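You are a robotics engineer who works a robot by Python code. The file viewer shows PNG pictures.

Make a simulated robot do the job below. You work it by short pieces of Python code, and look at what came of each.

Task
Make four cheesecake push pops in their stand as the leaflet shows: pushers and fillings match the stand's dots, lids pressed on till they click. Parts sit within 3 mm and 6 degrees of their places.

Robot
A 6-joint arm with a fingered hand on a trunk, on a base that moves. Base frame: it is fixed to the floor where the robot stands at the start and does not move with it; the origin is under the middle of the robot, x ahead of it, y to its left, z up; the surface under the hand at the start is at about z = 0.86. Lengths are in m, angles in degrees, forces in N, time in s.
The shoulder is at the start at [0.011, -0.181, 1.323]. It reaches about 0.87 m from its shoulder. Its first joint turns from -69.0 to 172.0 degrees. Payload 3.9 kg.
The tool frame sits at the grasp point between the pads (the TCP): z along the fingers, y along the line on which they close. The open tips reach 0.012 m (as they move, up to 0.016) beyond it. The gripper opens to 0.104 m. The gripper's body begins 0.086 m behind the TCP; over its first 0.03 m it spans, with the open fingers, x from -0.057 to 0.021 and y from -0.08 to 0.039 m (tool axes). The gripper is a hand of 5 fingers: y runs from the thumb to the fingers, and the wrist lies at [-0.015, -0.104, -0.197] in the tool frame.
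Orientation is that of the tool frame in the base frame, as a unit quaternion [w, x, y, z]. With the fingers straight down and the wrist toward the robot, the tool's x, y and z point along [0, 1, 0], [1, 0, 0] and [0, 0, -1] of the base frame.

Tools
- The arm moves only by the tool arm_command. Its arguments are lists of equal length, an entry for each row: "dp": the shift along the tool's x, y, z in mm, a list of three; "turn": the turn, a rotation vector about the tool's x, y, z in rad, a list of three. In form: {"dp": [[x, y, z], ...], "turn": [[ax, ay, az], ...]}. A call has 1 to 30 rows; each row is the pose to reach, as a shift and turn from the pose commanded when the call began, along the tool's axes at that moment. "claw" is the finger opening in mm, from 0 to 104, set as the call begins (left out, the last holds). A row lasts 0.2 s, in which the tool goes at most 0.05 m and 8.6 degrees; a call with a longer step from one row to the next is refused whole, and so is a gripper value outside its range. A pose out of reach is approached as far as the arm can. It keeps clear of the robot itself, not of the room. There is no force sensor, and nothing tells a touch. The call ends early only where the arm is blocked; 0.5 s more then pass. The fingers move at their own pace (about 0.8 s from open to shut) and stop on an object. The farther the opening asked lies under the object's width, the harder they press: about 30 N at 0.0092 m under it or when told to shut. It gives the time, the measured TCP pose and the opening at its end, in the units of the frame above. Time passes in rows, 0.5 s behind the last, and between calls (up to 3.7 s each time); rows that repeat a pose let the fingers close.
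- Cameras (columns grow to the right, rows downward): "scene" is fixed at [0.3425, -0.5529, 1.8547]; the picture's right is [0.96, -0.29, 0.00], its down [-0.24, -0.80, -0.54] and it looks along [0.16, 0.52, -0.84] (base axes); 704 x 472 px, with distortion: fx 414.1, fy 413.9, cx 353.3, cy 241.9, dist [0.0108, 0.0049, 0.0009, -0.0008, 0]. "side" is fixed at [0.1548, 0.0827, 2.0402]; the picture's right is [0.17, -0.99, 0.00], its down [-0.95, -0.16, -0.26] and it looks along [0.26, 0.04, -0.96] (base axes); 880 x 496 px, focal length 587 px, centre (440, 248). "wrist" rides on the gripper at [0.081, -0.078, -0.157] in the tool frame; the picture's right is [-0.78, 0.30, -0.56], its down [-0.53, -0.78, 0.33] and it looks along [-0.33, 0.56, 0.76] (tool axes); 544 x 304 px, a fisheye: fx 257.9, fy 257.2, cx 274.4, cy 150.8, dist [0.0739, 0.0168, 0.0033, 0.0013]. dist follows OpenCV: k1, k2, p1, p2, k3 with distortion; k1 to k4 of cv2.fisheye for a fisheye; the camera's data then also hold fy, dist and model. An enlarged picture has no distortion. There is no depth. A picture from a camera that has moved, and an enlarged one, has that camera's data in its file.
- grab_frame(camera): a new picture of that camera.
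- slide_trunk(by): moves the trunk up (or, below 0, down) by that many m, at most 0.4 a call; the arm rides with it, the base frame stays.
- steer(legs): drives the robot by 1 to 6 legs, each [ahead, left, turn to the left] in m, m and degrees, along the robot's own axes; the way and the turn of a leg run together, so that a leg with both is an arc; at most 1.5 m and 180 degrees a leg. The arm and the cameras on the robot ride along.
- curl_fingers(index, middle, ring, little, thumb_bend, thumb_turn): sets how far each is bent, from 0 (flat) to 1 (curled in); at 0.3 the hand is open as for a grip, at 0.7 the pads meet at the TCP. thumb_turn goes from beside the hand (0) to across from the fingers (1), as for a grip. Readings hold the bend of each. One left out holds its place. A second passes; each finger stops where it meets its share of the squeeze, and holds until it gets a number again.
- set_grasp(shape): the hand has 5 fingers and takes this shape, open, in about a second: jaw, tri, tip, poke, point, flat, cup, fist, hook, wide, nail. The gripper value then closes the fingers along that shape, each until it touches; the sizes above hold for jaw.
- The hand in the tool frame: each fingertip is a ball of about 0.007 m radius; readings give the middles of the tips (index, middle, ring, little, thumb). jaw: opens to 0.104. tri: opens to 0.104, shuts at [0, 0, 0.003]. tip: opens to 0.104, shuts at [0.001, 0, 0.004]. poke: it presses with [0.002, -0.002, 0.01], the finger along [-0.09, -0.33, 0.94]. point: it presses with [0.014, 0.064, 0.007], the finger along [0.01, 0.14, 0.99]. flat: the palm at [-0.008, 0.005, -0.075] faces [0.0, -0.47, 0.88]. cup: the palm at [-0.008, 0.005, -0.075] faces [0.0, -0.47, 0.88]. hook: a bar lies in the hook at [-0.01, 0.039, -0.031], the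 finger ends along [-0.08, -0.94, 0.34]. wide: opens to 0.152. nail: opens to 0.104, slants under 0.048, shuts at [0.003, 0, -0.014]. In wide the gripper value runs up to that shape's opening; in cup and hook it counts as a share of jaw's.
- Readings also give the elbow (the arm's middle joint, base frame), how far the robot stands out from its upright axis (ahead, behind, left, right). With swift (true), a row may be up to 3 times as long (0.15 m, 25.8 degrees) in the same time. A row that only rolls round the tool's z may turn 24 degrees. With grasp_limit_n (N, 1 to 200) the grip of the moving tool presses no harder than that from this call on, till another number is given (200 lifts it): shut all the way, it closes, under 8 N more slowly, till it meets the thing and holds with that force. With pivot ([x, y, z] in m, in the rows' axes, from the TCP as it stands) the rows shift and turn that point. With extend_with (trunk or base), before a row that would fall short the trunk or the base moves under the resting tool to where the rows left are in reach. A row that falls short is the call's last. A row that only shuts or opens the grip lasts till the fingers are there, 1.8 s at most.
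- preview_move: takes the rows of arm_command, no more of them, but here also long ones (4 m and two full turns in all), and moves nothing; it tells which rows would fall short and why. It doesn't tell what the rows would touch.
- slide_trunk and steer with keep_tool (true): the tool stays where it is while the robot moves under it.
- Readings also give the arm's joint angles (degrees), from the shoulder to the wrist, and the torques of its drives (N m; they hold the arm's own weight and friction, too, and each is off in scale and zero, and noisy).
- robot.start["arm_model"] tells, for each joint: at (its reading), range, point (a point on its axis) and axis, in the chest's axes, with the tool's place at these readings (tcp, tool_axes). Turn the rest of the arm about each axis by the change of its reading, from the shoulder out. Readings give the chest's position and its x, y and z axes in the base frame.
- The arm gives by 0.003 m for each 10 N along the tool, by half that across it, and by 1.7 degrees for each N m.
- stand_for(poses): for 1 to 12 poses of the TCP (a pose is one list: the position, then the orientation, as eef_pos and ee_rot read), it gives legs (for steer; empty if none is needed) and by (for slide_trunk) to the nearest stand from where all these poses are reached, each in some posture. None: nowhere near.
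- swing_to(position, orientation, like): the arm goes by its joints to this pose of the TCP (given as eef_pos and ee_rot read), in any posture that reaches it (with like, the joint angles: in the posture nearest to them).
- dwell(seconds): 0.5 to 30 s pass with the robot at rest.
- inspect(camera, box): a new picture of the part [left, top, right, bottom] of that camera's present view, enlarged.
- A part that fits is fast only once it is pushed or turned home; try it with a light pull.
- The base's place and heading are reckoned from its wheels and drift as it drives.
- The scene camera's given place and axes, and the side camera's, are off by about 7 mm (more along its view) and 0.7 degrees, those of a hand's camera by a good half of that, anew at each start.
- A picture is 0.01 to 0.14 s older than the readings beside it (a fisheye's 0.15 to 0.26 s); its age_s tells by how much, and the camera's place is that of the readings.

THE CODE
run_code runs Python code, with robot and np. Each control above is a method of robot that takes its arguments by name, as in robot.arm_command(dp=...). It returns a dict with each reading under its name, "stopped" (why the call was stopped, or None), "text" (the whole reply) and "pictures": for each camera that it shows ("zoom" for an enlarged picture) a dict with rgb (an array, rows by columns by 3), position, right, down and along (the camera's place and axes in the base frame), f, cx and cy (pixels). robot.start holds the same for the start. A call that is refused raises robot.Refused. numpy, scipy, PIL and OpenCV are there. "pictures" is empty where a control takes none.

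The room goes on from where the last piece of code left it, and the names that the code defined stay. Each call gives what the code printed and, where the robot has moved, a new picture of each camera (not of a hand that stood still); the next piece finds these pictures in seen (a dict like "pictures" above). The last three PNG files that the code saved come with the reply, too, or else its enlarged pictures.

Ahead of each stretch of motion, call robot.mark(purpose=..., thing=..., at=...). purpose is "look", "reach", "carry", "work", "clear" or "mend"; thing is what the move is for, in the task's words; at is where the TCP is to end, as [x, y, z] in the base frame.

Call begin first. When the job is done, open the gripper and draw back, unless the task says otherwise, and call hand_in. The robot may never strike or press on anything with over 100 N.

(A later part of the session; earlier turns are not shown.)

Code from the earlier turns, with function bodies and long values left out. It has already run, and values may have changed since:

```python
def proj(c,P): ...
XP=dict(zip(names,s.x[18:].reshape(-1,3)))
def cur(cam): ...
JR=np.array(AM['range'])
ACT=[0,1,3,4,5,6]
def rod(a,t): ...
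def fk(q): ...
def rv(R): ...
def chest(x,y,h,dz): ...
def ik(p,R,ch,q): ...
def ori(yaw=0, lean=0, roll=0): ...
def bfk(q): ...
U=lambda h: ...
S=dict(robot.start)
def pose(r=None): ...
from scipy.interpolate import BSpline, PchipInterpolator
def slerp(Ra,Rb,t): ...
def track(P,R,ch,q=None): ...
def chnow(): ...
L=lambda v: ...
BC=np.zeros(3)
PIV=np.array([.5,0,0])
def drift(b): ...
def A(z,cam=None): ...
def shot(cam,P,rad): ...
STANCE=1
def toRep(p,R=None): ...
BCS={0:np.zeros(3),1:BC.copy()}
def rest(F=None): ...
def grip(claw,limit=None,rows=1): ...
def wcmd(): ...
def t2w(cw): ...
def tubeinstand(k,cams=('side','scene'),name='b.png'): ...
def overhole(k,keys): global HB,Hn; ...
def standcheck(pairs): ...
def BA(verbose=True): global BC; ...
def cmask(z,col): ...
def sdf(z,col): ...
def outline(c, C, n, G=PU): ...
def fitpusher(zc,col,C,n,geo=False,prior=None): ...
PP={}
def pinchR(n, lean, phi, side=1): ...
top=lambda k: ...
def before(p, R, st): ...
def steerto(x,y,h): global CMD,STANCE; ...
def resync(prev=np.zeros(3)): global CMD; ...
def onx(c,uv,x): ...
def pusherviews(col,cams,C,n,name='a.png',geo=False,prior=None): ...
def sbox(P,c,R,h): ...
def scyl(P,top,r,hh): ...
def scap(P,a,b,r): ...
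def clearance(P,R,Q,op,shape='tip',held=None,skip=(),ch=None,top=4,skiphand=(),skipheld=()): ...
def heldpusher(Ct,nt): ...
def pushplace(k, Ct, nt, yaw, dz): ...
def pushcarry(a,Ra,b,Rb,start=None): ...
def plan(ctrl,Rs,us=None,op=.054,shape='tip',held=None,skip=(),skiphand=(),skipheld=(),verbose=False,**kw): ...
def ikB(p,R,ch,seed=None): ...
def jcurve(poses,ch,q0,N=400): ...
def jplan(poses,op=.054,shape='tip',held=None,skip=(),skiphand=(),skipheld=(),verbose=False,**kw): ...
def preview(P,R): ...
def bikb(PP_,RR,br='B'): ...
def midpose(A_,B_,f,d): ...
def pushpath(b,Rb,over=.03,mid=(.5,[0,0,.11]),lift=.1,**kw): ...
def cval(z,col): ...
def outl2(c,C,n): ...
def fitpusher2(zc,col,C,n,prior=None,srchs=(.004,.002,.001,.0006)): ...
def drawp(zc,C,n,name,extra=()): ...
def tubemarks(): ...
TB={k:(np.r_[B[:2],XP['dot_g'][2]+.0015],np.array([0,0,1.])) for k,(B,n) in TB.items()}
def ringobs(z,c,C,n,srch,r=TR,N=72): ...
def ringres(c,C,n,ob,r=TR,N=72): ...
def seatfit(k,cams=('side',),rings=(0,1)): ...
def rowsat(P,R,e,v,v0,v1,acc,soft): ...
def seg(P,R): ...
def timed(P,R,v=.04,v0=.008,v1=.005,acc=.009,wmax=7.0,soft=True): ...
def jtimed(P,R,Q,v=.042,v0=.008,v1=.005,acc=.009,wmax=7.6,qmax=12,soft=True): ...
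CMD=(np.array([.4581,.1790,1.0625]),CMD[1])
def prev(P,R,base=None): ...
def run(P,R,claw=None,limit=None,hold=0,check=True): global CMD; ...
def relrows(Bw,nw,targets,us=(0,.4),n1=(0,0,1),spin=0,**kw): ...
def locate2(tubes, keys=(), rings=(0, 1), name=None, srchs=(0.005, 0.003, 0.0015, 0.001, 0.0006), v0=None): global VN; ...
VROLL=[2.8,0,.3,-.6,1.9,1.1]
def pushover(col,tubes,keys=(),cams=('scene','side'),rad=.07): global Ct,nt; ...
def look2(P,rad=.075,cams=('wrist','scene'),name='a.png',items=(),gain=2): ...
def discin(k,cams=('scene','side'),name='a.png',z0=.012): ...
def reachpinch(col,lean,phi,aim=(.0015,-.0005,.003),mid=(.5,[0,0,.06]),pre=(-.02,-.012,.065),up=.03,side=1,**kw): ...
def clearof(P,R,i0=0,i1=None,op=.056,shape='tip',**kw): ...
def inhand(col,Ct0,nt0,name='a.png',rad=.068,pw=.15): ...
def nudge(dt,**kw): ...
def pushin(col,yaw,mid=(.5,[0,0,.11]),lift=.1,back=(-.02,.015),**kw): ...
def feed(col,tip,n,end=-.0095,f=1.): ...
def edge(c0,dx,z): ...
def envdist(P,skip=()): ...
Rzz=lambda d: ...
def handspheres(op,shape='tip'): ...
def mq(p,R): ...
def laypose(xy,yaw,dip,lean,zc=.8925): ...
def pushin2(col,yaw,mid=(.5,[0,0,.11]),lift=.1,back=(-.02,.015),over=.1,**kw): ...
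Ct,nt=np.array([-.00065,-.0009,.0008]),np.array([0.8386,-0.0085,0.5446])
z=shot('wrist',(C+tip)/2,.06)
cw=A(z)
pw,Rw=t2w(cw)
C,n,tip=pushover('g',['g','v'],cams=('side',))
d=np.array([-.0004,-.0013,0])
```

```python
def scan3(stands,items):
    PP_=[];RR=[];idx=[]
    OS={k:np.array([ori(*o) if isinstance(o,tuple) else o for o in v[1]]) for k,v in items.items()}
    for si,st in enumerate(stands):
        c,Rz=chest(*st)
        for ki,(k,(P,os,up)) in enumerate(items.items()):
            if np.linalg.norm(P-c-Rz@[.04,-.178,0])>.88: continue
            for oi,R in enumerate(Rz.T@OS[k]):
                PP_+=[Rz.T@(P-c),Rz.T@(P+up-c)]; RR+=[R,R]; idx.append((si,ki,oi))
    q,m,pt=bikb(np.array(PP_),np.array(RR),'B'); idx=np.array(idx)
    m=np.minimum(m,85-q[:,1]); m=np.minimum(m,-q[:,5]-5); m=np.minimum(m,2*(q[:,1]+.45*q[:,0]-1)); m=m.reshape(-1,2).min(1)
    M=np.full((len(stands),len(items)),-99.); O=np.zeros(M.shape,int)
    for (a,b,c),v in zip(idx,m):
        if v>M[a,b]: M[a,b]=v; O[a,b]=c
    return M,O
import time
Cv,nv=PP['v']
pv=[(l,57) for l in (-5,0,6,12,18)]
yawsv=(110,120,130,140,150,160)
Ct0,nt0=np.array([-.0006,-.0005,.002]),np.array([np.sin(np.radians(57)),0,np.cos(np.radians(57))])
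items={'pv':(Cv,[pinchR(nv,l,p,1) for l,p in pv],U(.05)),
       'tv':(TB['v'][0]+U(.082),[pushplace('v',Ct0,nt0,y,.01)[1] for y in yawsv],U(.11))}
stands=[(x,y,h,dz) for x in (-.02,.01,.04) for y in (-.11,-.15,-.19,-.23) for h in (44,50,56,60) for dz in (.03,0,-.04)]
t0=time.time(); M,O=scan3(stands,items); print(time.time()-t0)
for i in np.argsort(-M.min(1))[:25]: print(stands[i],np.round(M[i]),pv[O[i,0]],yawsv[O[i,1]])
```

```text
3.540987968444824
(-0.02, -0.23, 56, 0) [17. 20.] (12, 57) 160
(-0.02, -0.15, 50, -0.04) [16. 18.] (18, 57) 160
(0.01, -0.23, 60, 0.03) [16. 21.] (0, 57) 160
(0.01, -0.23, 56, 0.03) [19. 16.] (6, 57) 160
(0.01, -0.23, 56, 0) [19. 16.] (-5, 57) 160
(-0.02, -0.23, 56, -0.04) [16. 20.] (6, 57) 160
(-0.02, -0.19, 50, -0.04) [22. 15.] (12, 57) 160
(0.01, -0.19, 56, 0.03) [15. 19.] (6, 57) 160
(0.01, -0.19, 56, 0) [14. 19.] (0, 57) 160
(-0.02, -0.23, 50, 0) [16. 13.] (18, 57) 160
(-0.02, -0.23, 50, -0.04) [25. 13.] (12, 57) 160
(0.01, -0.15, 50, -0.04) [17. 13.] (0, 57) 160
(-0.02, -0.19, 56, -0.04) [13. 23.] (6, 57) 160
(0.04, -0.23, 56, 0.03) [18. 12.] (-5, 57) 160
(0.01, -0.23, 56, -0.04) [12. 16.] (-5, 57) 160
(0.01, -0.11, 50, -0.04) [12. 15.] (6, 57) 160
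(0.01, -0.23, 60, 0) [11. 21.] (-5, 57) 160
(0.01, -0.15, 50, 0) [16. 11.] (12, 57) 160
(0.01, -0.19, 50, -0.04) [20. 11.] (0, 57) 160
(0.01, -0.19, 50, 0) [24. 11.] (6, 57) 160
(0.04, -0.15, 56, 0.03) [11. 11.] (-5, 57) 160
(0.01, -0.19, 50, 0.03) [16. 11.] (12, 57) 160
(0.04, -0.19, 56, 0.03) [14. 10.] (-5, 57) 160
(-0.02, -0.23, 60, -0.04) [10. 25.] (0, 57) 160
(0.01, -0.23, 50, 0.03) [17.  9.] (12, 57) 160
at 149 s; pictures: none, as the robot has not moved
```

```python
yw=[(y,0,0) for y in range(-30,121,15)]
items={'pv':(Cv,[pinchR(nv,l,p,1) for l,p in pv],U(.05)),
       'tv':(TB['v'][0]+U(.082),[pushplace('v',Ct0,nt0,y,.01)[1] for y in (140,150,160,170)],U(.11))}
for k in ('crust1','crust2','crust3','crust4','fill_p','fill_v','fill_y','fill_g','lid1','lid2','lid3','lid4'): items[k]=(XP[k]-U(.004),yw,U(.05))
for k in 'gvyp': items['T'+k]=(TB[k][0]+U(.078),yw,U(.045))
stands=[(x,y,h,dz) for x in (-.08,-.05,-.02,.01,.04) for y in (-.07,-.11,-.15,-.19,-.23,-.27) for h in (40,45,50,55,60,66) for dz in (.03,-.03)]
t0=time.time(); M,O=scan3(stands,items); print(time.time()-t0)
KEYS=list(items); MG,OG,SG=M,O,stands
print(KEYS)
cnt=(M>6).sum(1)
for i in np.argsort(-cnt-M.clip(-10,15).mean(1)*.01)[:25]: print(stands[i],cnt[i],np.round(M[i]).astype(int).clip(-9))
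```

```text
120.2692940235138
['pv', 'tv', 'crust1', 'crust2', 'crust3', 'crust4', 'fill_p', 'fill_v', 'fill_y', 'fill_g', 'lid1', 'lid2', 'lid3', 'lid4', 'Tg', 'Tv', 'Ty', 'Tp']
(0.04, -0.23, 60, 0.03) 14 [ 8 22 30 14 23 27 37 21  8  1 11 -9 -9 -9  7 15 17 13]
(0.04, -0.19, 50, 0.03) 13 [24 12 24  6 12 13 29 11  8  1 30 11 15 -9 -2  6 10  7]
(0.04, -0.23, 55, 0.03) 13 [20 15 20 -9 11 17 31 14  9  2 26  1 15 -4 -9 10 14 13]
(0.04, -0.15, 50, 0.03) 13 [20 12 30 28 23 20 33 15  8  2 21  9 -9 -9  3  7  6  6]
(0.04, -0.19, 55, 0.03) 13 [16 18 32 23 24 25 35 18  7 -8 12 -2 -9 -9  5 11 13  9]
(0.01, -0.15, 50, -0.03) 13 [15 16 33 30 21 16 27 16  5 -7 10  6 -9 -9  7 10  8  3]
(0.04, -0.15, 55, 0.03) 13 [12 20 36 37 32 29 34 19  8 -9 10 -1 -9 -9  8 12  8  6]
(0.01, -0.19, 55, -0.03) 13 [13 20 34 24 23 22 29 18  4 -9  7 -9 -9 -9  8 14 12  9]
(0.04, -0.15, 60, 0.03) 13 [ 6 23 42 44 38 33 35 16  7 -9  4 -9 -9 -9 13 15 11  8]
(0.01, -0.19, 50, -0.03) 13 [21 16 27 10  7  4 26 12  7 -5 24  8 -9 -9  1  9 11  9]
(0.04, -0.19, 60, 0.03) 12 [ 5 24 38 32 32 32 36 21  7 -2  1 -9 -9 -9 12 16 15 11]
(0.04, -0.27, 60, 0.03) 12 [14 19  3 -9  6 18 35 18  9  5 20 -9 14 -1 -9 12 18 18]
(0.04, -0.23, 66, 0.03) 12 [ 0 29 39 28 33 33 41 22  7 -9  4 -9 -9 -9 15 21 19 15]
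(0.01, -0.15, 60, 0.03) 12 [-9 28 41 32 19 11 40 20  9 -3  5 -6 -9 -9 16 16 15 11]
(0.01, -0.19, 50, 0.03) 12 [16 16 14 -9 -9 -9 34 18 12  6 34 20 19 -9 -2  9 14 12]
(0.04, -0.11, 50, 0.03) 12 [ 9 14 36 37 30 24 32 17  8 -9  9 10 -9 -9  4  8  4  2]
(0.01, -0.27, 55, 0.03) 12 [21 17 -9 -9 -9 -9 34 16 22 14 37 19 19  7 -9  5 14 18]
(0.04, -0.11, 55, 0.03) 12 [ 9 19 40 44 37 32 34 14  7 -9  2  3 -9 -9  8  8  7  5]
(0.01, -0.11, 50, -0.03) 12 [11 15 37 40 28 22 31 16  1 -8  6  7 -9 -9  7  7  3  2]
(0.01, -0.23, 50, 0.03) 12 [17 13 -9 -9 -9 -9 31 12 24 14 40 24 19  7 -9  3 12 14]
(0.04, -0.23, 60, -0.03) 12 [-9 22 36 33 40 39 28 16  2 -8  8 -9 -9 -9  7 15 14  8]
(-0.05, -0.11, 45, 0.03) 12 [-9 19 -2 -9 -9 -9 38 27 22  9 13 19 11 -9  7 13 15 13]
(-0.02, -0.27, 60, 0.03) 12 [ 7 26 -9 -9 -9 -9 40 27 21  8 30 15 22 -9 -9 12 22 22]
(0.01, -0.23, 45, 0.03) 12 [14  8 -9 -9 -9 -9 27  9 30 17 45 32 23 10 -9 -1  8 12]
(0.01, -0.23, 55, -0.03) 12 [16 19 25 -9  7 12 28 16  8 -5 16 -9 -9 -9 -9 11 15 12]
at 149 s; pictures: none, as the robot has not moved
```

```python
ki={k:i for i,k in enumerate(KEYS)}
need=['fill_y','fill_g','lid1','lid2','lid3','Tg','Tv','Ty','Tp']
sc=MG[:,[ki[k] for k in need]].min(1)
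for i in np.argsort(-sc)[:8]: print(SG[i],np.round(MG[i]).astype(int).clip(-9))
print()
sc=np.minimum(MG[:,ki['lid4']],MG[:,ki['Tp']])
for i in np.argsort(-sc)[:10]: print(SG[i],np.round(MG[i]).astype(int).clip(-9))
print()
yw2=[(y,0,0) for y in range(30,101,5)]
items={'pv':(Cv,[pinchR(nv,l,p,1) for l,p in pv],U(.05)),
       'tv':(TB['v'][0]+U(.082),[pushplace('v',Ct0,nt0,y,.01)[1] for y in (140,150)],U(.11))}
for k in ('crust4','fill_y'): items[k]=(XP[k]-U(.004),yw,U(.05))
for k in 'gvyp': items['T'+k]=(TB[k][0]+U(.078),yw2,U(.045))
stands=[(x,y,h,.03) for x in (.015,.025,.035) for y in (-.16,-.18,-.20) for h in (54,56,58)]
M,O=scan3(stands,items); print(list(items))
for i in range(len(stands)): print(stands[i],np.round(M[i]).astype(int).clip(-9),pv[O[i,0]],[yw2[o][0] for o in O[i,4:]])
```

```text
(-0.05, -0.11, 45, 0.03) [-9 19 -2 -9 -9 -9 38 27 22  9 13 19 11 -9  7 13 15 13]
(-0.05, -0.07, 40, -0.03) [-9 14 27 -9 -9 -9 28 20 13  5 24 13  7 -9  5  8  6  6]
(-0.02, -0.07, 40, 0.03) [-9 12 25 -9 -9 -9 35 22 18  8 26 19 11 -9  2  7  6  6]
(-0.08, -0.11, 45, -0.03) [-9 20  3 -9 -9 -9 32 26 18  6  2 12  7 -9  7 16 15 13]
(-0.08, -0.15, 45, -0.03) [-9 20 -9 -9 -9 -9 32 21 19 10 13 22 12 -9  1 12 16 15]
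(-0.05, -0.15, 45, 0.03) [-9 19 -9 -9 -9 -9 35 25 24 10 19 28 28 -9  0 10 15 16]
(-0.02, -0.15, 45, 0.03) [-9 16 -9 -9 -9 -9 34 19 18  8 37 22 25 -9  0  9 12 11]
(0.01, -0.15, 45, 0.03) [-9 12 22 -9 -9 -9 32 16 13  4 38 20 20 -9  0  5  9  7]

(-0.08, -0.27, 50, 0.03) [-9 10 -9 -9 -9 -9 33 28 38 34 -9 37 35 19 -9 -9  7 20]
(-0.08, -0.23, 45, 0.03) [-9 11 -9 -9 -9 -9 31 23 39 30 -9 40 36 20 -9 -9  9 19]
(-0.08, -0.19, 40, 0.03) [-9 11 -9 -9 -9 -9 30 20 39 30 -9 43 38 22 -9 -9  9 16]
(-0.05, -0.23, 45, 0.03) [-9 11 -9 -9 -9 -9 31 19 36 28 21 38 32 16 -9 -9  9 18]
(-0.05, -0.27, 50, 0.03) [-9 11 -9 -9 -9 -9 33 22 37 27 28 34 29 16 -9 -9  9 19]
(-0.05, -0.19, 40, 0.03) [-9  8 -9 -9 -9 -9 29 16 36 28  7 41 34 18 -9 -1  8 15]
(-0.08, -0.27, 45, 0.03) [-9 -9 -9 -9 -9 -9 26 23 39 31 -9 45 38 20 -9 -9 -9 15]
(-0.05, -0.27, 45, 0.03) [-9  2 -9 -9 -9 -9 27 18 37 26 19 42 33 19 -9 -9  2 13]
(-0.08, -0.23, 40, -0.03) [-9  6 -9 -9 -9 -9 27 16 33 25 -9 39 31 14 -9 -9  4 13]
(-0.08, -0.27, 45, -0.03) [-9  6 -9 -9 -9 -9 28 20 33 25 14 36 30 13 -9 -9 -9 15]

['pv', 'tv', 'crust4', 'fill_y', 'Tg', 'Tv', 'Ty', 'Tp']
(0.015, -0.16, 54, 0.03) [ 9  2 -9 12  6 10 13 11] (12, 57) [100, 100, 95, 75]
(0.015, -0.16, 56, 0.03) [ 5  6 -4 11  8 12 14 12] (12, 57) [100, 100, 90, 70]
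(0.015, -0.16, 58, 0.03) [ 2 11 10  9 10 14 15 12] (12, 57) [100, 100, 85, 65]
(0.015, -0.18, 54, 0.03) [16  2 -9 11  6  9 15 12] (6, 57) [100, 100, 100, 80]
(0.015, -0.18, 56, 0.03) [15  6 -9 13  8 11 16 13] (6, 57) [100, 100, 95, 75]
(0.015, -0.18, 58, 0.03) [10 10  0 12 10 14 16 13] (6, 57) [100, 100, 85, 65]
(0.015, -0.2, 54, 0.03) [20  3 -9 12  4  9 14 14] (6, 57) [90, 100, 100, 80]
(0.015, -0.2, 56, 0.03) [15  7 -9 12  7 11 16 15] (6, 57) [95, 100, 100, 75]
(0.015, -0.2, 58, 0.03) [14 10 -9 13  9 13 18 15] (0, 57) [100, 100, 95, 70]
(0.025, -0.16, 54, 0.03) [15 -2 12 11  5  8 13 10] (6, 57) [100, 100, 95, 80]
(0.025, -0.16, 56, 0.03) [10  2 18 10  7 11 13 10] (6, 57) [100, 100, 90, 75]
(0.025, -0.16, 58, 0.03) [ 7  7 22  9  9 13 14 11] (0, 57) [100, 100, 85, 65]
(0.025, -0.18, 54, 0.03) [16 -2  6 10  5  8 14 11] (0, 57) [100, 100, 100, 80]
(0.025, -0.18, 56, 0.03) [16  2 14  9  7 10 15 12] (0, 57) [100, 100, 95, 75]
(0.025, -0.18, 58, 0.03) [12  6 19 11  8 12 15 12] (0, 57) [100, 100, 90, 70]
(0.025, -0.2, 54, 0.03) [21 -1 -9 10  4  8 13 13] (0, 57) [95, 100, 100, 85]
(0.025, -0.2, 56, 0.03) [17  3  8 11  7 10 15 13] (0, 57) [100, 100, 100, 80]
(0.025, -0.2, 58, 0.03) [14  7 15 10  8 12 16 14] (-5, 57) [100, 100, 95, 75]
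(0.035, -0.16, 54, 0.03) [16 -6 23  7  4  7 11  9] (0, 57) [100, 100, 100, 80]
(0.035, -0.16, 56, 0.03) [12 -2 26  9  5  9 12 10] (0, 57) [100, 100, 95, 75]
(0.035, -0.16, 58, 0.03) [ 8  2 30  8  7 12 12 10] (0, 57) [100, 100, 90, 70]
(0.035, -0.18, 54, 0.03) [17 -6 20  8  4  7 12 10] (0, 57) [100, 100, 100, 85]
(0.035, -0.18, 56, 0.03) [15 -2 24  8  5  9 13 11] (-5, 57) [100, 100, 100, 80]
(0.035, -0.18, 58, 0.03) [11  2 27  7  7 11 14 11] (-5, 57) [100, 100, 95, 75]
(0.035, -0.2, 54, 0.03) [20 -5 16  9  4  6 11 11] (-5, 57) [100, 100, 100, 90]
(0.035, -0.2, 56, 0.03) [16 -1 21  8  6  8 14 12] (-5, 57) [100, 100, 100, 85]
(0.035, -0.2, 58, 0.03) [12  3 25  9  7 10 15 12] (-5, 57) [100, 100, 100, 80]
at 149 s; pictures: none, as the robot has not moved
```

```python
a,Ra=wcmd()
tgt=a+np.array([.0,-.01,.075])
robot.mark(purpose='clear',thing='green pusher',at=L(tgt))
P,R=plan([a+U(.03),tgt],[Ra],op=.054); run(P,R)
st=(.028,-.185,57.)
x0,y0,h0=S['robot x, y, heading']; Rz=rod(np.array([0,0,1.]),np.radians(st[2]-h0)); after=Rz@(CMD[0]-[x0,y0,0])+[st[0],st[1],0]; print(after)
robot.mark(purpose='reach',thing='violet pusher',at=L(after))
steerto(*st)
resync()
cur('side');cur('scene')
```

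```text
rows 9 margin 16.7 step 2.6 end [ 29.  -6. 108.  32. -83. -97.]
  clear [(8, 'hand', 'tube g', 'row 0', 'sph 0'), (16, 'hand', 'tube v', 'row 0', 'sph 12'), (47, 'hand', 'tube p', 'row 0', 'sph 28'), (47, 'hand', 'tube y', 'row 0', 'sph 14')]
rows 9 margin 16.7 step 2.6 every row is in reach
off mm [-0.0518  1.0207  0.7066] deg [ 0.0988  0.4796 -0.1367]
t 151.0 pos [0.3959 0.3728 1.1269] z [ 0.4124  0.7157 -0.5637] yaw 149.7 open 0.0547 q [28.8, -6.7, 0.0, 108.0, 31.4, -83.8, -96.8] base [0.0058, -0.1059, 59.7]
[0.4402 0.2738 1.1262]
after steer off mm [ 5.2452 -8.4177  0.8545] [-0.0637  0.2571 -0.3444]
t 152.7 pos [0.4414 0.2715 1.1273] z [ 0.4486  0.6927 -0.5647] yaw 146.9 open 0.0547 q [28.8, -6.8, 0.0, 108.1, 31.1, -84.2, -96.9] base [0.0275, -0.1815, 57.1]
at 153 s; pictures: scene, wrist, side
```

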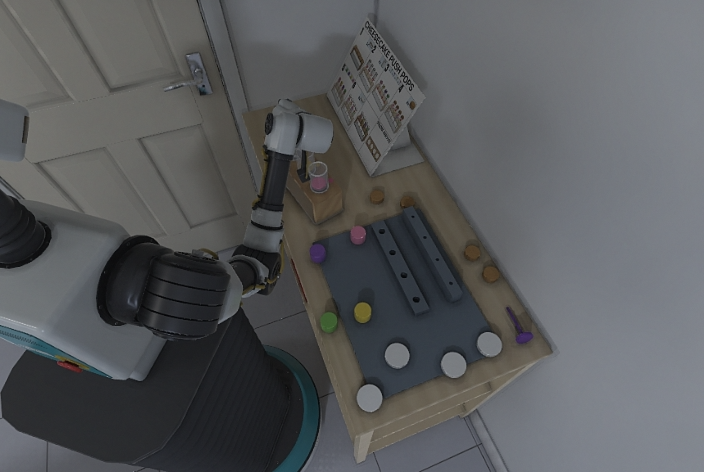

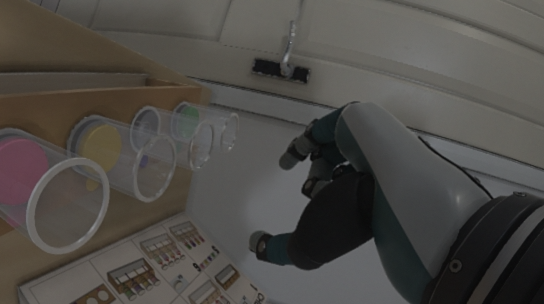

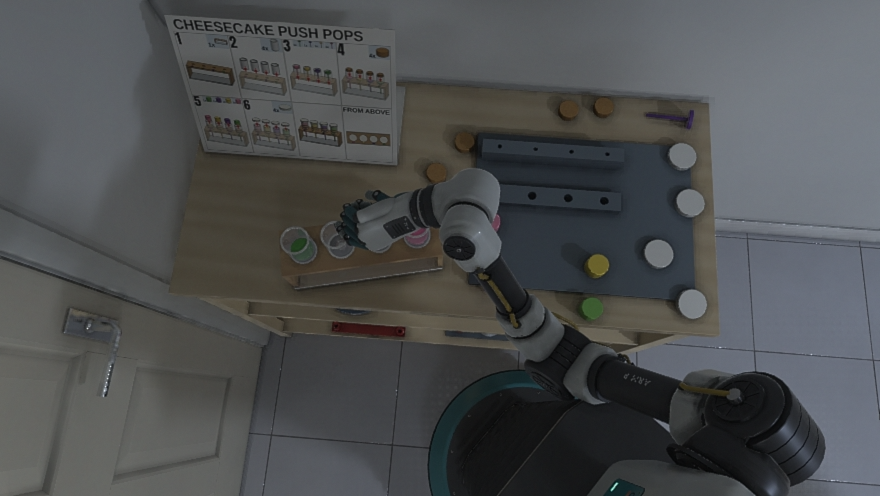

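```python
r=robot.grab_frame(camera='wrist'); print({k:v for k,v in r.items() if k not in('pictures','text')}); print(r['text'][:900])
print('rest',rest(r['pictures']['wrist'])[0],'CMD',CMD[0],'pose',pose()[0])
print('BC',BC,BCS,STANCE,PIV)
```

```text
{'stopped': None, 'taken': ''}
taken
rest [0.4442 0.2696 1.127 ] CMD [0.4428 0.2705 1.1272] pose [0.4414 0.2715 1.1273]
BC [0.0015 0.0004 0.0031] {0: array([-0.,  0., -0.]), 1: array([0.0007, 0.001 , 0.0007]), 2: array([0.0015, 0.0004, 0.0031])} 3 [0.5 0.  0. ]
at 153 s; pictures: none, as the robot has not moved
```

```python
cw=locate2(['g','v','y','p'],name='b.png',v0=VROLL,srchs=(.008,.005,.003,.0015,.001,.0006))
pw,Rw=t2w(cw); print('true-cmd',(pw-wcmd()[0])*1000,np.degrees(rv(Rw@wcmd()[1].T)))
Rz,t=drift(BC); print('true-rest',(pw-(Rz@rest()[0]+t))*1000,np.degrees(rv(Rw@(Rz@rest()[1]).T)))
discin('g',cams=('wrist','side'))
seatfit('g')
```

```text
rings [0.38, 0.51, 0.49, 0.58, 0.33, 0.53, 0.26, 1.0] [] shift [ 3.3 -0.4  8.4  0.3 -0.4  0.4]
true-cmd [-0.0883  7.7481  1.4829] [-0.0895  0.2802 -0.3352]
true-rest [-1.4735  8.7081  1.6089] [-0.0249  0.0233  0.0092]
disc g [-0.2003  0.0342 11.5625] [-0.9444 -1.0329] [(62, 0.74), (55, 0.96)]
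tube g off hole mm [-1.22   -1.3249] [0.56, 0.99]
at 153 s; pictures: b.png, a.png
```

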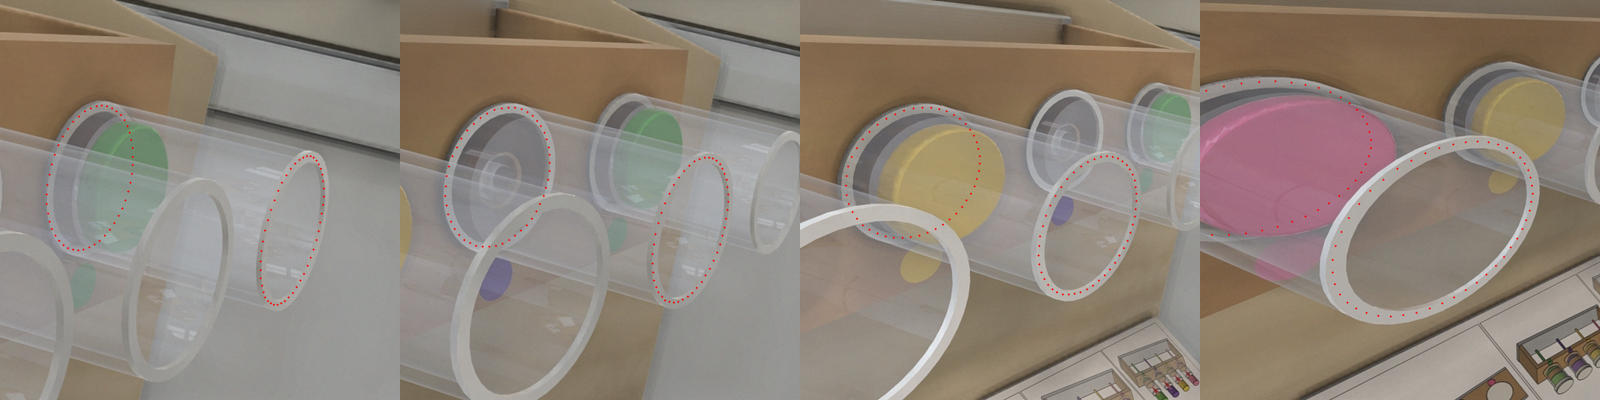

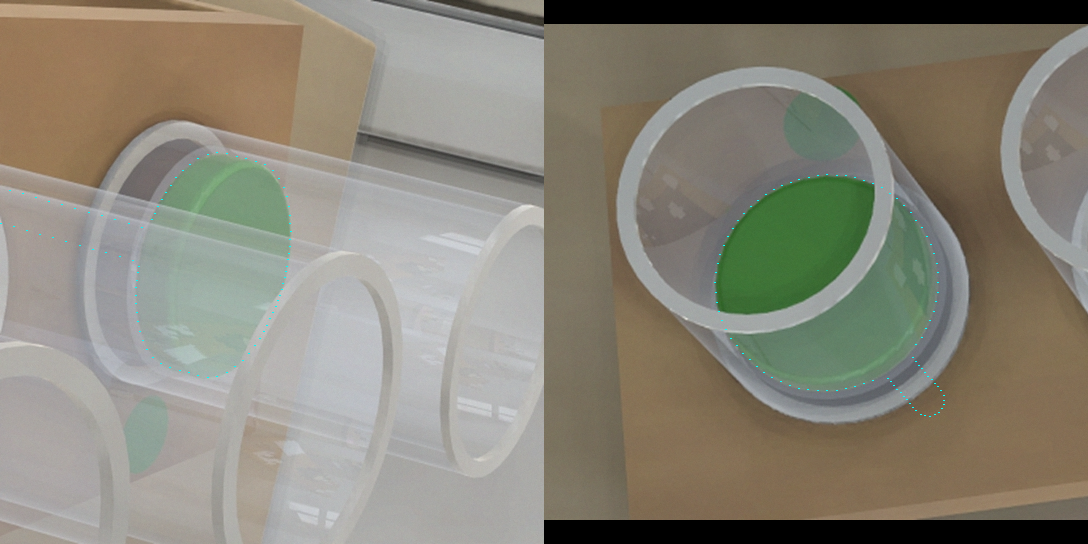

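```python
BC=BC+np.array([-.0012,.0068,0]); BCS[3]=BC.copy()
def reachpre(col,lean,phi,mid=(.5,[0,0,.03]),pre=(-.012,-.008,.04),up=.02,side=1,**kw):
    C,n=PP[col]; Ra=pinchR(n,lean,phi,side); g=C-Ra@np.array([-.0005,-.0003,.003]); a,R0=wcmd(); A_=(a+U(up)+[.01,-.03,0],R0); B_=(g+np.array(pre)+[-.02,.0,.05],Ra)
    P,R=jplan([A_,midpose(A_,B_,*mid),B_,(g+np.array(pre),Ra)],op=.056,**kw); return P,R,g,Ra
for lean in (-3,3,8):
    try:
        P,R,g,Ra=reachpre('v',lean,57,wmax=8.35,v=.045)
        q=ikB(*toRep(g,Ra),chnow()); print(lean,'grasp q',np.round(q),'m',np.round(np.minimum(q-JR[:,0],JR[:,1]-q)[ACT].min()),clearance(toRep(g)[None],toRep(g,Ra)[1][None],q[None],.056,skip=('puv',)))
    except Exception as e: print(lean,e)
print(JR)
```

```text
-3 no posture for [ 0.8105 -0.3664  0.9777] ([ -62.  101.    0.   49. -160.  -21.  -35.])
3 no posture for [ 0.8102 -0.3664  0.9778] ([-48.  78.   0.  51. -16.  16. 153.])
8 no posture for [ 0.81   -0.3664  0.9778] ([-54.  79.   0.  59.  16.   9. 123.])
[[ -66.  170.]
 [ -23.  147.]
 [   0.    0.]
 [   2.  144.]
 [-164.  164.]
 [-115.  115.]
 [-172.  172.]]
at 153 s; pictures: none, as the robot has not moved
```

```python
ch=chnow()
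def qm(p,R):
    p,R=toRep(p,R); q,m,_=bikb(np.array([ch[1].T@(p-ch[0])]),np.array([ch[1].T@R])); return q[0],m[0]
for lean in (0,6,12):
  for phi in (50,57,64):
    Ra=pinchR(nv,lean,phi,1); g=Cv-Ra@np.array([-.0005,-.0003,.003])
    print(lean,phi,np.round(qm(g,Ra)[0][ACT]),[int(qm(g+np.array(d),Ra)[1]) for d in ([0,0,0],[0,0,.03],[0,0,.05],[-.01,0,.05],[-.01,.03,.05],[0,.06,.06],[-.02,.06,.07],[0,.1,.08],[0,-.03,.05])])
```

```text
0 50 [  6.  62.  30. 106. -32.  -8.] [15, 31, 36, 38, 37, 45, -99, 46, 27]
0 57 [ -4.  63.  44.  86. -27.  16.] [29, 39, 41, 30, 35, 46, 16, 49, 37]
0 64 [ -6.  62.  50.  66. -28.  31.] [34, 42, 40, 30, 38, 50, -99, 55, 37]
6 50 [ -4.  64.  38. 118. -24. -14.] [23, 34, 32, -99, 31, 39, -99, 41, -99]
6 57 [-12.  63.  51.  84. -16.  21.] [35, 42, 32, 25, 31, 39, -99, 43, 32]
6 64 [-13.  62.  54.  57. -19.  43.] [39, 42, 32, 24, 31, 42, -7, 48, 27]
12 50 [ -7.  64.  38. 135. -20. -31.] [23, -99, -99, -99, -99, 39, -99, 40, -99]
12 57 [-17.  62.  54.  76.  -7.  29.] [39, 39, -99, -99, -99, 38, -99, 40, -99]
12 64 [-17.  59.  55.  37. -10.  60.] [39, 39, 31, -99, 30, 39, -99, 43, -99]
at 153 s; pictures: none, as the robot has not moved
```

```python
def reachpre(col,lean,phi,mid=(.5,[0,0,.03]),pre=(-.008,.012,.04),via=(-.02,.07,.08),up=.02,side=1,**kw):
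    C,n=PP[col]; Ra=pinchR(n,lean,phi,side); g=C-Ra@np.array([-.0005,-.0003,.003]); a,R0=wcmd(); A_=(a+U(up)+[.01,-.03,0],R0); B_=(g+np.array(via),Ra)
    P,R=jplan([A_,midpose(A_,B_,*mid),B_,(g+np.array(pre),Ra)],op=.056,**kw); return P,R,g,Ra
for lean,phi in ((0,57),(2,58),(4,60)):
    try:
        P,R,g,Ra=reachpre('v',lean,phi,wmax=8.35,v=.045,up=.005,mid=(.5,[0,0,.02]),verbose=(lean==2))
        q=ikB(*toRep(g,Ra),chnow()); print(lean,'grasp q',np.round(q),'m',np.round(np.minimum(q-JR[:,0],JR[:,1]-q)[ACT].min()),clearance(toRep(g)[None],toRep(g,Ra)[1][None],q[None],.056,skip=('puv',)))
    except Exception as e: print(lean,e)
```

```text
0 no posture for [ 0.8226 -0.2884  0.9678] ([-51.  86.   0.  63.  -7.   4. 153.])
2 no posture for [ 0.8225 -0.2884  0.9678] ([-46.  84.   0.  60. -29.   6. 171.])
4 no posture for [ 0.8224 -0.2883  0.9678] ([-47.  85.   0.  60. -39.   5. 179.])
at 153 s; pictures: none, as the robot has not moved
```

```python
Ra=pinchR(nv,1,58,1); g=Cv-Ra@np.array([-.0005,-.0003,.003])
qg=ikB(*toRep(g,Ra),ch); print(qg)
for d in ([0,0,.02],[-.005,.005,.035],[-.005,.01,.045],[-.005,.03,.06],[-.005,.06,.07],[-.01,.1,.08],[-.02,.15,.09]):
    q,n_=ik(*toRep(g+np.array(d),Ra),ch,qg); print(d,np.round(q[ACT]),n_)
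qp,_=ik(*toRep(g+np.array([-.005,.01,.04]),Ra),ch,qg); q0=np.array(S['joint angles'],float)
for f in np.linspace(0,1,11):
    p,R_,_,_=fk(q0+(qp-q0)*f); print(round(f,1),np.round(ch[0]+ch[1]@p,3),np.round((ch[1]@R_)[:,2],2))
```

```text
[ -6.1772  62.8958   0.      46.7436  82.8028 -24.8751  19.5949]
[0, 0, 0.02] [-14.  67.  53.  83. -23.  28.] 7.449324010355857e-07
[-0.005, 0.005, 0.035] [-24.  72.  60.  80. -18.  40.] 1.0725476753574954e-07
[-0.005, 0.01, 0.045] [-28.  74.  63.  78. -16.  47.] 2.2399560055812663e-07
[-0.005, 0.03, 0.06] [-33.  77.  67.  69. -14.  61.] 7.2624246993190596e-06
[-0.005, 0.06, 0.07] [-30.  77.  70.  59. -18.  70.] 7.110013115690592e-07
[-0.01, 0.1, 0.08] [-24.  75.  74.  50. -25.  75.] 1.2983088198508592e-06
[-0.02, 0.15, 0.09] [-14.  69.  79.  42. -36.  76.] 1.902631633184761e-05
0.0 [0.439 0.273 1.128] [ 0.45  0.69 -0.57]
0.1 [0.472 0.238 1.048] [ 0.4   0.55 -0.74]
0.2 [0.502 0.19  0.974] [ 0.31  0.39 -0.87]
0.3 [0.533 0.129 0.911] [ 0.19  0.26 -0.95]
0.4 [0.564 0.06  0.861] [ 0.06  0.15 -0.99]
0.5 [ 0.599 -0.015  0.827] [-0.06  0.1  -0.99]
0.6 [ 0.637 -0.092  0.81 ] [-0.15  0.09 -0.98]
0.7 [ 0.681 -0.168  0.812] [-0.19  0.13 -0.97]
0.8 [ 0.73  -0.239  0.832] [-0.17  0.2  -0.97]
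0.9 [ 0.782 -0.3    0.871] [-0.09  0.28 -0.96]
1.0 [ 0.837 -0.348  0.928] [ 0.04  0.36 -0.93]
at 153 s; pictures: none, as the robot has not moved
```

```python
def cont(pa,Ra_,qa,pb,Rb_,n=12,ch=None):
    # posture at (pb,Rb_) by continuation from (pa,Ra_) (map frame)
    ch=ch or chnow(); q=qa
    for f in np.linspace(0,1,n+1)[1:]:
        q,e=ik(*toRep(pa+(pb-pa)*f,slerp(Ra_,Rb_,f)),ch,q)
    if e>1e-4: raise RuntimeError('no posture by continuation %s %s'%(pb,np.round(q)))
    return q
def fkw(q,ch=None):
    ch=ch or chnow(); p,R,_,_=fk(q); Rz,t=drift(BC); return Rz@(ch[0]+ch[1]@p)+t,Rz@ch[1]@R
def midq(qa,qb,f,d):
    q=qa+(qb-qa)*f; p,R=fkw(q); return cont(p,R,q,p+np.array(d),R)
def qnow():
    return ik(*CMD,chnow(),np.array(S['joint angles'],float))[0]
def qplan(qs,end,op=.056,shape='tip',held=None,skip=(),skiphand=(),skipheld=(),verbose=False,N=400,**kw):
    ch=chnow(); qs=np.array([qnow()]+list(qs)); n=len(qs); k=min(2,n-1) if n!=4 else 3
    kn=np.r_[np.zeros(k),np.linspace(0,1,n-k+1),np.ones(k)]; Q=BSpline(kn,qs,k)(np.linspace(0,1,N))
    P,R,_,_=bfk(Q); P,R=jtimed(P@ch[1].T+ch[0],ch[1]@R,Q,**kw); P[-1],R[-1]=toRep(*end)
    Q,m,dq=track(P,R,ch,np.array(S['joint angles'],float))
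    print('rows',len(P),'margin %.1f step %.1f'%(m,dq),'end',np.round(Q[-1,ACT])); print('  clear',clearance(P,R,Q,op,shape,held,skip,skiphand=skiphand,skipheld=skipheld))
    if verbose: print(np.round(np.c_[P*1000,Q[:,ACT]]).astype(int))
    return P,R
a,R0=wcmd(); q0=qnow()
pre=g+np.array([-.008,.008,.04]); qp=cont(g,Ra,qg,pre,Ra); via=g+np.array([-.02,.09,.085]); qv=cont(pre,Ra,qp,via,Ra)
qa=cont(a,R0,q0,a+[.02,-.04,.01],R0)
P,R=qplan([qa,midq(qa,qv,.5,[0,0,.17]),qv,qp],(pre,Ra),wmax=8.35,v=.045,verbose=True)
print(prev(P,R))
print(clearance(toRep(g)[None],toRep(g,Ra)[1][None],qg[None],.056,skip=('puv',)))
```

```text
Traceback (most recent call last):
  File "code131", line 25, in <module>
    P,R=qplan([qa,midq(qa,qv,.5,[0,0,.17]),qv,qp],(pre,Ra),wmax=8.35,v=.045,verbose=True)
                  ~~~~^^^^^^^^^^^^^^^^^^^^
  File "code131", line 11, in midq
    q=qa+(qb-qa)*f; p,R=fkw(q); return cont(p,R,q,p+np.array(d),R)
                                       ~~~~^^^^^^^^^^^^^^^^^^^^^^^
  File "code131", line 6, in cont
    if e>1e-4: raise RuntimeError('no posture by continuation %s %s'%(pb,np.round(q)))
               ^^^^^^^^^^^^^^^^^^^^^^^^^^^^^^^^^^^^^^^^^^^^^^^^^^^^^^^^^^^^^^^^^^^^^^^
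RuntimeError: no posture by continuation [ 0.7146 -0.1456  1.0501] [-36.  95.   0. 111.  31. -41.  73.]
at 153 s; pictures: none, as the robot has not moved
```

```python
for f,d in ((.35,[0,0,.15]),(.4,[0,0.02,.14]),(.45,[0.01,0.04,.14]),(.5,[0.01,0.06,.14])):
    try:
        print(f,d,fkw(qa+(qv-qa)*f)[0]+d)
        P,R=qplan([qa,midq(qa,qv,f,d),qv,qp],(pre,Ra),wmax=8.35,v=.045,verbose=(f==.4))
    except Exception as e: print(e)
print(clearance(toRep(g)[None],toRep(g,Ra)[1][None],qg[None],.056,skip=('puv',)))
```

```text
0.35 [0, 0, 0.15] [ 0.6496 -0.032   1.0458]
rows 36 margin 18.7 step 11.7 end [-28.  74.  63.  78. -16.  47.]
  clear [(-4, 'hand', 'wall', 'row 26', 'sph 1'), (22, 'hand', 'puv', 'row 35', 'sph 0'), (29, 'hand', 'tube p', 'row 5', 'sph 0'), (36, 'hand', 'lid1', 'row 35', 'sph 11')]
0.4 [0, 0.02, 0.14] [ 0.672  -0.0526  1.0251]
rows 36 margin 18.7 step 11.8 end [-28.  74.  63.  78. -16.  47.]
  clear [(-5, 'hand', 'wall', 'row 26', 'sph 1'), (22, 'hand', 'puv', 'row 35', 'sph 0'), (24, 'hand', 'tube p', 'row 5', 'sph 0'), (36, 'hand', 'lid1', 'row 35', 'sph 11')]
[[ 448  264 1127   28   -4  109   33  -84  -96]
 [ 457  250 1123   27   -2  110   35  -84  -93]
 [ 472  232 1114   26    2  112   36  -84  -88]
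 [ 490  209 1099   24    6  112   36  -83  -82]
 [ 509  182 1083   22   10  113   37  -82  -74]
 [ 527  156 1067   19   14  113   36  -81  -65]
 [ 545  130 1053   17   18  113   36  -79  -57]
 [ 561  104 1041   15   22  113   35  -78  -49]
 [ 577   79 1031   13   26  113   34  -77  -40]
 [ 593   54 1023   11   30  113   34  -75  -31]
 [ 608   30 1016    8   34  112   32  -73  -22]
 [ 624    6 1009    6   37  111   31  -71  -13]
 [ 640  -16 1003    3   41  110   30  -69   -4]
 [ 657  -39  998    0   45  109   28  -66    6]
 [ 675  -61  993   -3   48  107   26  -63   16]
 [ 695  -84  989   -6   52  105   24  -59   27]
 [ 715 -106  986  -10   56  103   21  -55   39]
 [ 736 -128  984  -13   59  100   18  -51   50]
 [ 755 -148  983  -17   63   97   15  -46   62]
 [ 773 -167  983  -21   66   93   12  -40   74]
 [ 788 -185  983  -25   69   90    9  -35   86]
 [ 801 -201  983  -29   72   86    5  -29   98]
 [ 813 -222  981  -34   76   81    3  -23  110]
 [ 832 -257  980  -39   80   74    6  -14  119]
 [ 851 -292  984  -40   81   69   17  -10  114]
 [ 862 -318  984  -39   80   66   29   -9  103]
 [ 865 -337  979  -37   79   65   40  -10   92]
 [ 863 -350  969  -35   78   64   51  -11   80]
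 [ 856 -356  957  -33   76   63   60  -12   69]
 [ 848 -357  945  -31   75   63   67  -14   60]
 [ 842 -355  937  -29   74   63   72  -15   53]
 [ 837 -352  931  -29   74   63   76  -15   49]
 [ 835 -351  928  -28   74   63   77  -15   47]
 [ 835 -351  928  -28   74   63   78  -16   47]
 [ 834 -350  928  -28   74   63   78  -16   47]
 [ 834 -350  928  -28   74   63   78  -16   47]]
0.45 [0.01, 0.04, 0.14] [ 0.7038 -0.0707  1.0201]
rows 36 margin 18.7 step 12.0 end [-28.  74.  63.  78. -16.  47.]
  clear [(-5, 'hand', 'wall', 'row 26', 'sph 1'), (22, 'hand', 'puv', 'row 35', 'sph 0'), (23, 'hand', 'tube p', 'row 5', 'sph 0'), (36, 'hand', 'lid1', 'row 35', 'sph 11')]
0.5 [0.01, 0.06, 0.14] [ 0.7246 -0.0856  1.0201]
rows 37 margin 18.7 step 11.8 end [-28.  74.  63.  78. -16.  47.]
  clear [(-6, 'hand', 'wall', 'row 27', 'sph 1'), (22, 'hand', 'puv', 'row 36', 'sph 0'), (23, 'hand', 'tube p', 'row 5', 'sph 0'), (36, 'hand', 'lid1', 'row 36', 'sph 11')]
[(14, 'hand', 'table', 'row 0', 'sph 11'), (15, 'hand', 'wall', 'row 0', 'sph 2'), (17, 'hand', 'lid1', 'row 0', 'sph 11'), (31, 'hand', 'tray', 'row 0', 'sph 11')]
at 153 s; pictures: none, as the robot has not moved
```

```python
def posik(q,p,w=np.array([1,1,1,1,.3,.3,.3])):
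    q=q.copy()
    for it in range(30):
        p0=fkw(q)[0]; J=np.array([(fkw(q+np.eye(7)[j]*.1)[0]-p0)/.1*w[j] for j in ACT]).T
        dq=np.linalg.pinv(J)@(p-p0)*w[ACT]; q[ACT]+=dq*min(1,10/np.abs(dq).max()) if np.abs(dq).max()>0 else 0
        if np.linalg.norm(p-p0)<1e-4: break
    return q
pre=g+np.array([-.008,.006,.036]); qp=cont(g,Ra,qg,pre,Ra); print(qp)
def mk(f,p): return posik(qa+(qp-qa)*f,np.array(p))
for m1,m2 in (((.35,[.60,.06,1.07]),(.82,[.80,-.30,1.0])),((.35,[.60,.06,1.06]),(.8,[.79,-.28,.99])),((.4,[.62,.03,1.06]),(.85,[.81,-.32,.985]))):
    q1,q2=mk(*m1),mk(*m2); print(np.round(q1),np.round(q2))
    P,R=qplan([qa,q1,q2,qp],(pre,Ra),wmax=8.35,v=.045,verbose=m1[0]==.4)
```

```text
[-26.4177  72.5257   0.      61.7643  78.4651 -16.3681  44.1566]
[  6.  46.   0. 117.  53. -62. -44.] [-51. 107.   0.  81.  73. -39.  19.]
rows 33 margin 18.7 step 8.3 end [-26.  73.  62.  78. -16.  44.]
  clear [(15, 'hand', 'rail small', 'row 15', 'sph 0'), (18, 'hand', 'puv', 'row 32', 'sph 0'), (21, 'hand', 'wall', 'row 26', 'sph 2'), (33, 'hand', 'lid1', 'row 32', 'sph 11')]
[  6.  45.   0. 116.  53. -62. -44.] [-46. 102.   0.  84.  72. -36.  17.]
rows 32 margin 18.7 step 8.3 end [-26.  73.  62.  78. -16.  44.]
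  clear [(17, 'hand', 'rail small', 'row 15', 'sph 0'), (18, 'hand', 'puv', 'row 31', 'sph 0'), (22, 'hand', 'wall', 'row 26', 'sph 2'), (33, 'hand', 'lid1', 'row 31', 'sph 11')]
[  3.  53.   0. 116.  55. -59. -38.] [-50. 102.   0.  77.  74. -33.  23.]
rows 32 margin 18.7 step 8.4 end [-26.  73.  62.  78. -16.  44.]
  clear [(12, 'hand', 'rail small', 'row 15', 'sph 0'), (18, 'hand', 'puv', 'row 31', 'sph 0'), (22, 'hand', 'wall', 'row 25', 'sph 2'), (33, 'hand', 'lid1', 'row 31', 'sph 11')]
[[ 447  264 1128   28   -4  109   33  -84  -96]
 [ 458  251 1126   27   -1  111   36  -84  -94]
 [ 473  232 1119   25    3  112   38  -83  -90]
 [ 494  207 1108   23    8  113   41  -81  -85]
 [ 518  176 1094   20   15  114   43  -78  -78]
 [ 543  143 1079   17   23  115   46  -75  -71]
 [ 567  109 1067   13   30  115   48  -71  -62]
 [ 589   74 1051    9   38  114   51  -67  -54]
 [ 607   38 1033    5   44  113   53  -63  -47]
 [ 623    2 1014    1   50  111   55  -60  -40]
 [ 638  -35  995   -3   56  109   57  -57  -33]
 [ 653  -73  979   -8   61  107   59  -54  -27]
 [ 669 -111  965  -12   66  104   61  -52  -21]
 [ 684 -151  955  -17   71  101   62  -49  -15]
 [ 701 -191  948  -22   76   97   64  -47   -9]
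 [ 719 -230  945  -27   81   94   66  -44   -3]
 [ 739 -263  946  -32   85   89   68  -41    4]
 [ 758 -287  950  -34   86   85   69  -39   10]
 [ 776 -304  953  -33   85   81   69  -38   14]
 [ 791 -316  955  -34   86   78   71  -35   19]
 [ 804 -326  956  -36   87   75   73  -30   25]
 [ 814 -335  956  -36   86   72   75  -27   30]
 [ 822 -342  953  -35   84   70   76  -24   33]
 [ 828 -348  949  -33   81   67   77  -22   37]
 [ 832 -352  942  -31   79   65   77  -20   39]
 [ 834 -353  936  -29   76   64   78  -19   41]
 [ 834 -353  930  -28   74   63   78  -17   43]
 [ 834 -353  926  -27   73   62   78  -17   44]
 [ 834 -353  924  -27   73   62   78  -16   44]
 [ 834 -352  924  -26   73   62   78  -16   44]
 [ 834 -352  924  -26   73   62   78  -16   44]
 [ 834 -352  924  -26   73   62   78  -16   44]]
at 153 s; pictures: none, as the robot has not moved
```

```python
qs=[qa,mk(.28,[.57,.10,1.08]),mk(.58,[.70,-.13,1.02]),mk(.86,[.805,-.32,.98]),qp]
P,R=qplan(qs,(pre,Ra),wmax=8.35,v=.046,verbose=True); print(prev(P,R))
```

```text
rows 32 margin 18.8 step 9.1 end [-26.  73.  62.  78. -16.  44.]
  clear [(18, 'hand', 'puv', 'row 31', 'sph 0'), (22, 'hand', 'wall', 'row 25', 'sph 2'), (33, 'hand', 'lid1', 'row 31', 'sph 11'), (48, 'hand', 'tube p', 'row 5', 'sph 0')]
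[[ 448  264 1128   28   -4  109   34  -84  -96]
 [ 458  249 1128   27   -1  111   36  -84  -94]
 [ 473  229 1123   25    3  113   39  -83  -90]
 [ 494  202 1114   23   10  115   42  -81  -84]
 [ 520  169 1101   19   17  116   45  -77  -76]
 [ 545  134 1085   15   25  117   47  -73  -67]
 [ 568   98 1068   11   33  117   49  -69  -59]
 [ 588   61 1050    7   41  116   52  -65  -51]
 [ 608   23 1034    3   48  115   54  -62  -44]
 [ 628  -16 1021   -2   56  113   56  -59  -38]
 [ 648  -56 1012   -7   63  112   57  -56  -31]
 [ 669  -97 1005  -12   71  109   60  -53  -24]
 [ 688 -135  998  -18   78  106   62  -50  -17]
 [ 707 -169  993  -23   84  102   64  -47  -10]
 [ 725 -203  987  -22   82   98   63  -51   -7]
 [ 742 -235  981  -19   79   93   60  -56   -5]
 [ 759 -265  976  -17   76   88   58  -58   -2]
 [ 775 -287  973  -17   76   83   58  -57    3]
 [ 788 -303  971  -19   78   80   60  -52    9]
 [ 800 -315  970  -23   80   77   64  -46   15]
 [ 810 -326  967  -29   83   75   68  -38   22]
 [ 818 -335  964  -36   87   72   74  -29   30]
 [ 824 -343  959  -37   86   70   76  -24   34]
 [ 829 -349  952  -34   82   68   77  -22   37]
 [ 832 -352  944  -32   79   66   77  -20   39]
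 [ 834 -354  937  -30   77   64   78  -19   41]
 [ 834 -354  931  -28   75   63   78  -18   43]
 [ 834 -353  926  -27   73   62   78  -17   44]
 [ 834 -353  924  -27   73   62   78  -16   44]
 [ 834 -352  924  -26   73   62   78  -16   44]
 [ 834 -352  924  -26   73   62   78  -16   44]
 [ 834 -352  924  -26   73   62   78  -16   44]]
(False, "would fall short: row 13, 14, 15, 16, 17, 18, 19, 20, 21, 22, 23, 24, 25, 26, 27, 28, 29, 30 (row 13: the arm can't take that pose from this posture; short by 0.031 m and 6.0 degrees; another posture of the arm reaches the last pose; with extend_with the robot looks for a place from which the rows are in reach)")
at 153 s; pictures: scene, wrist, side
```

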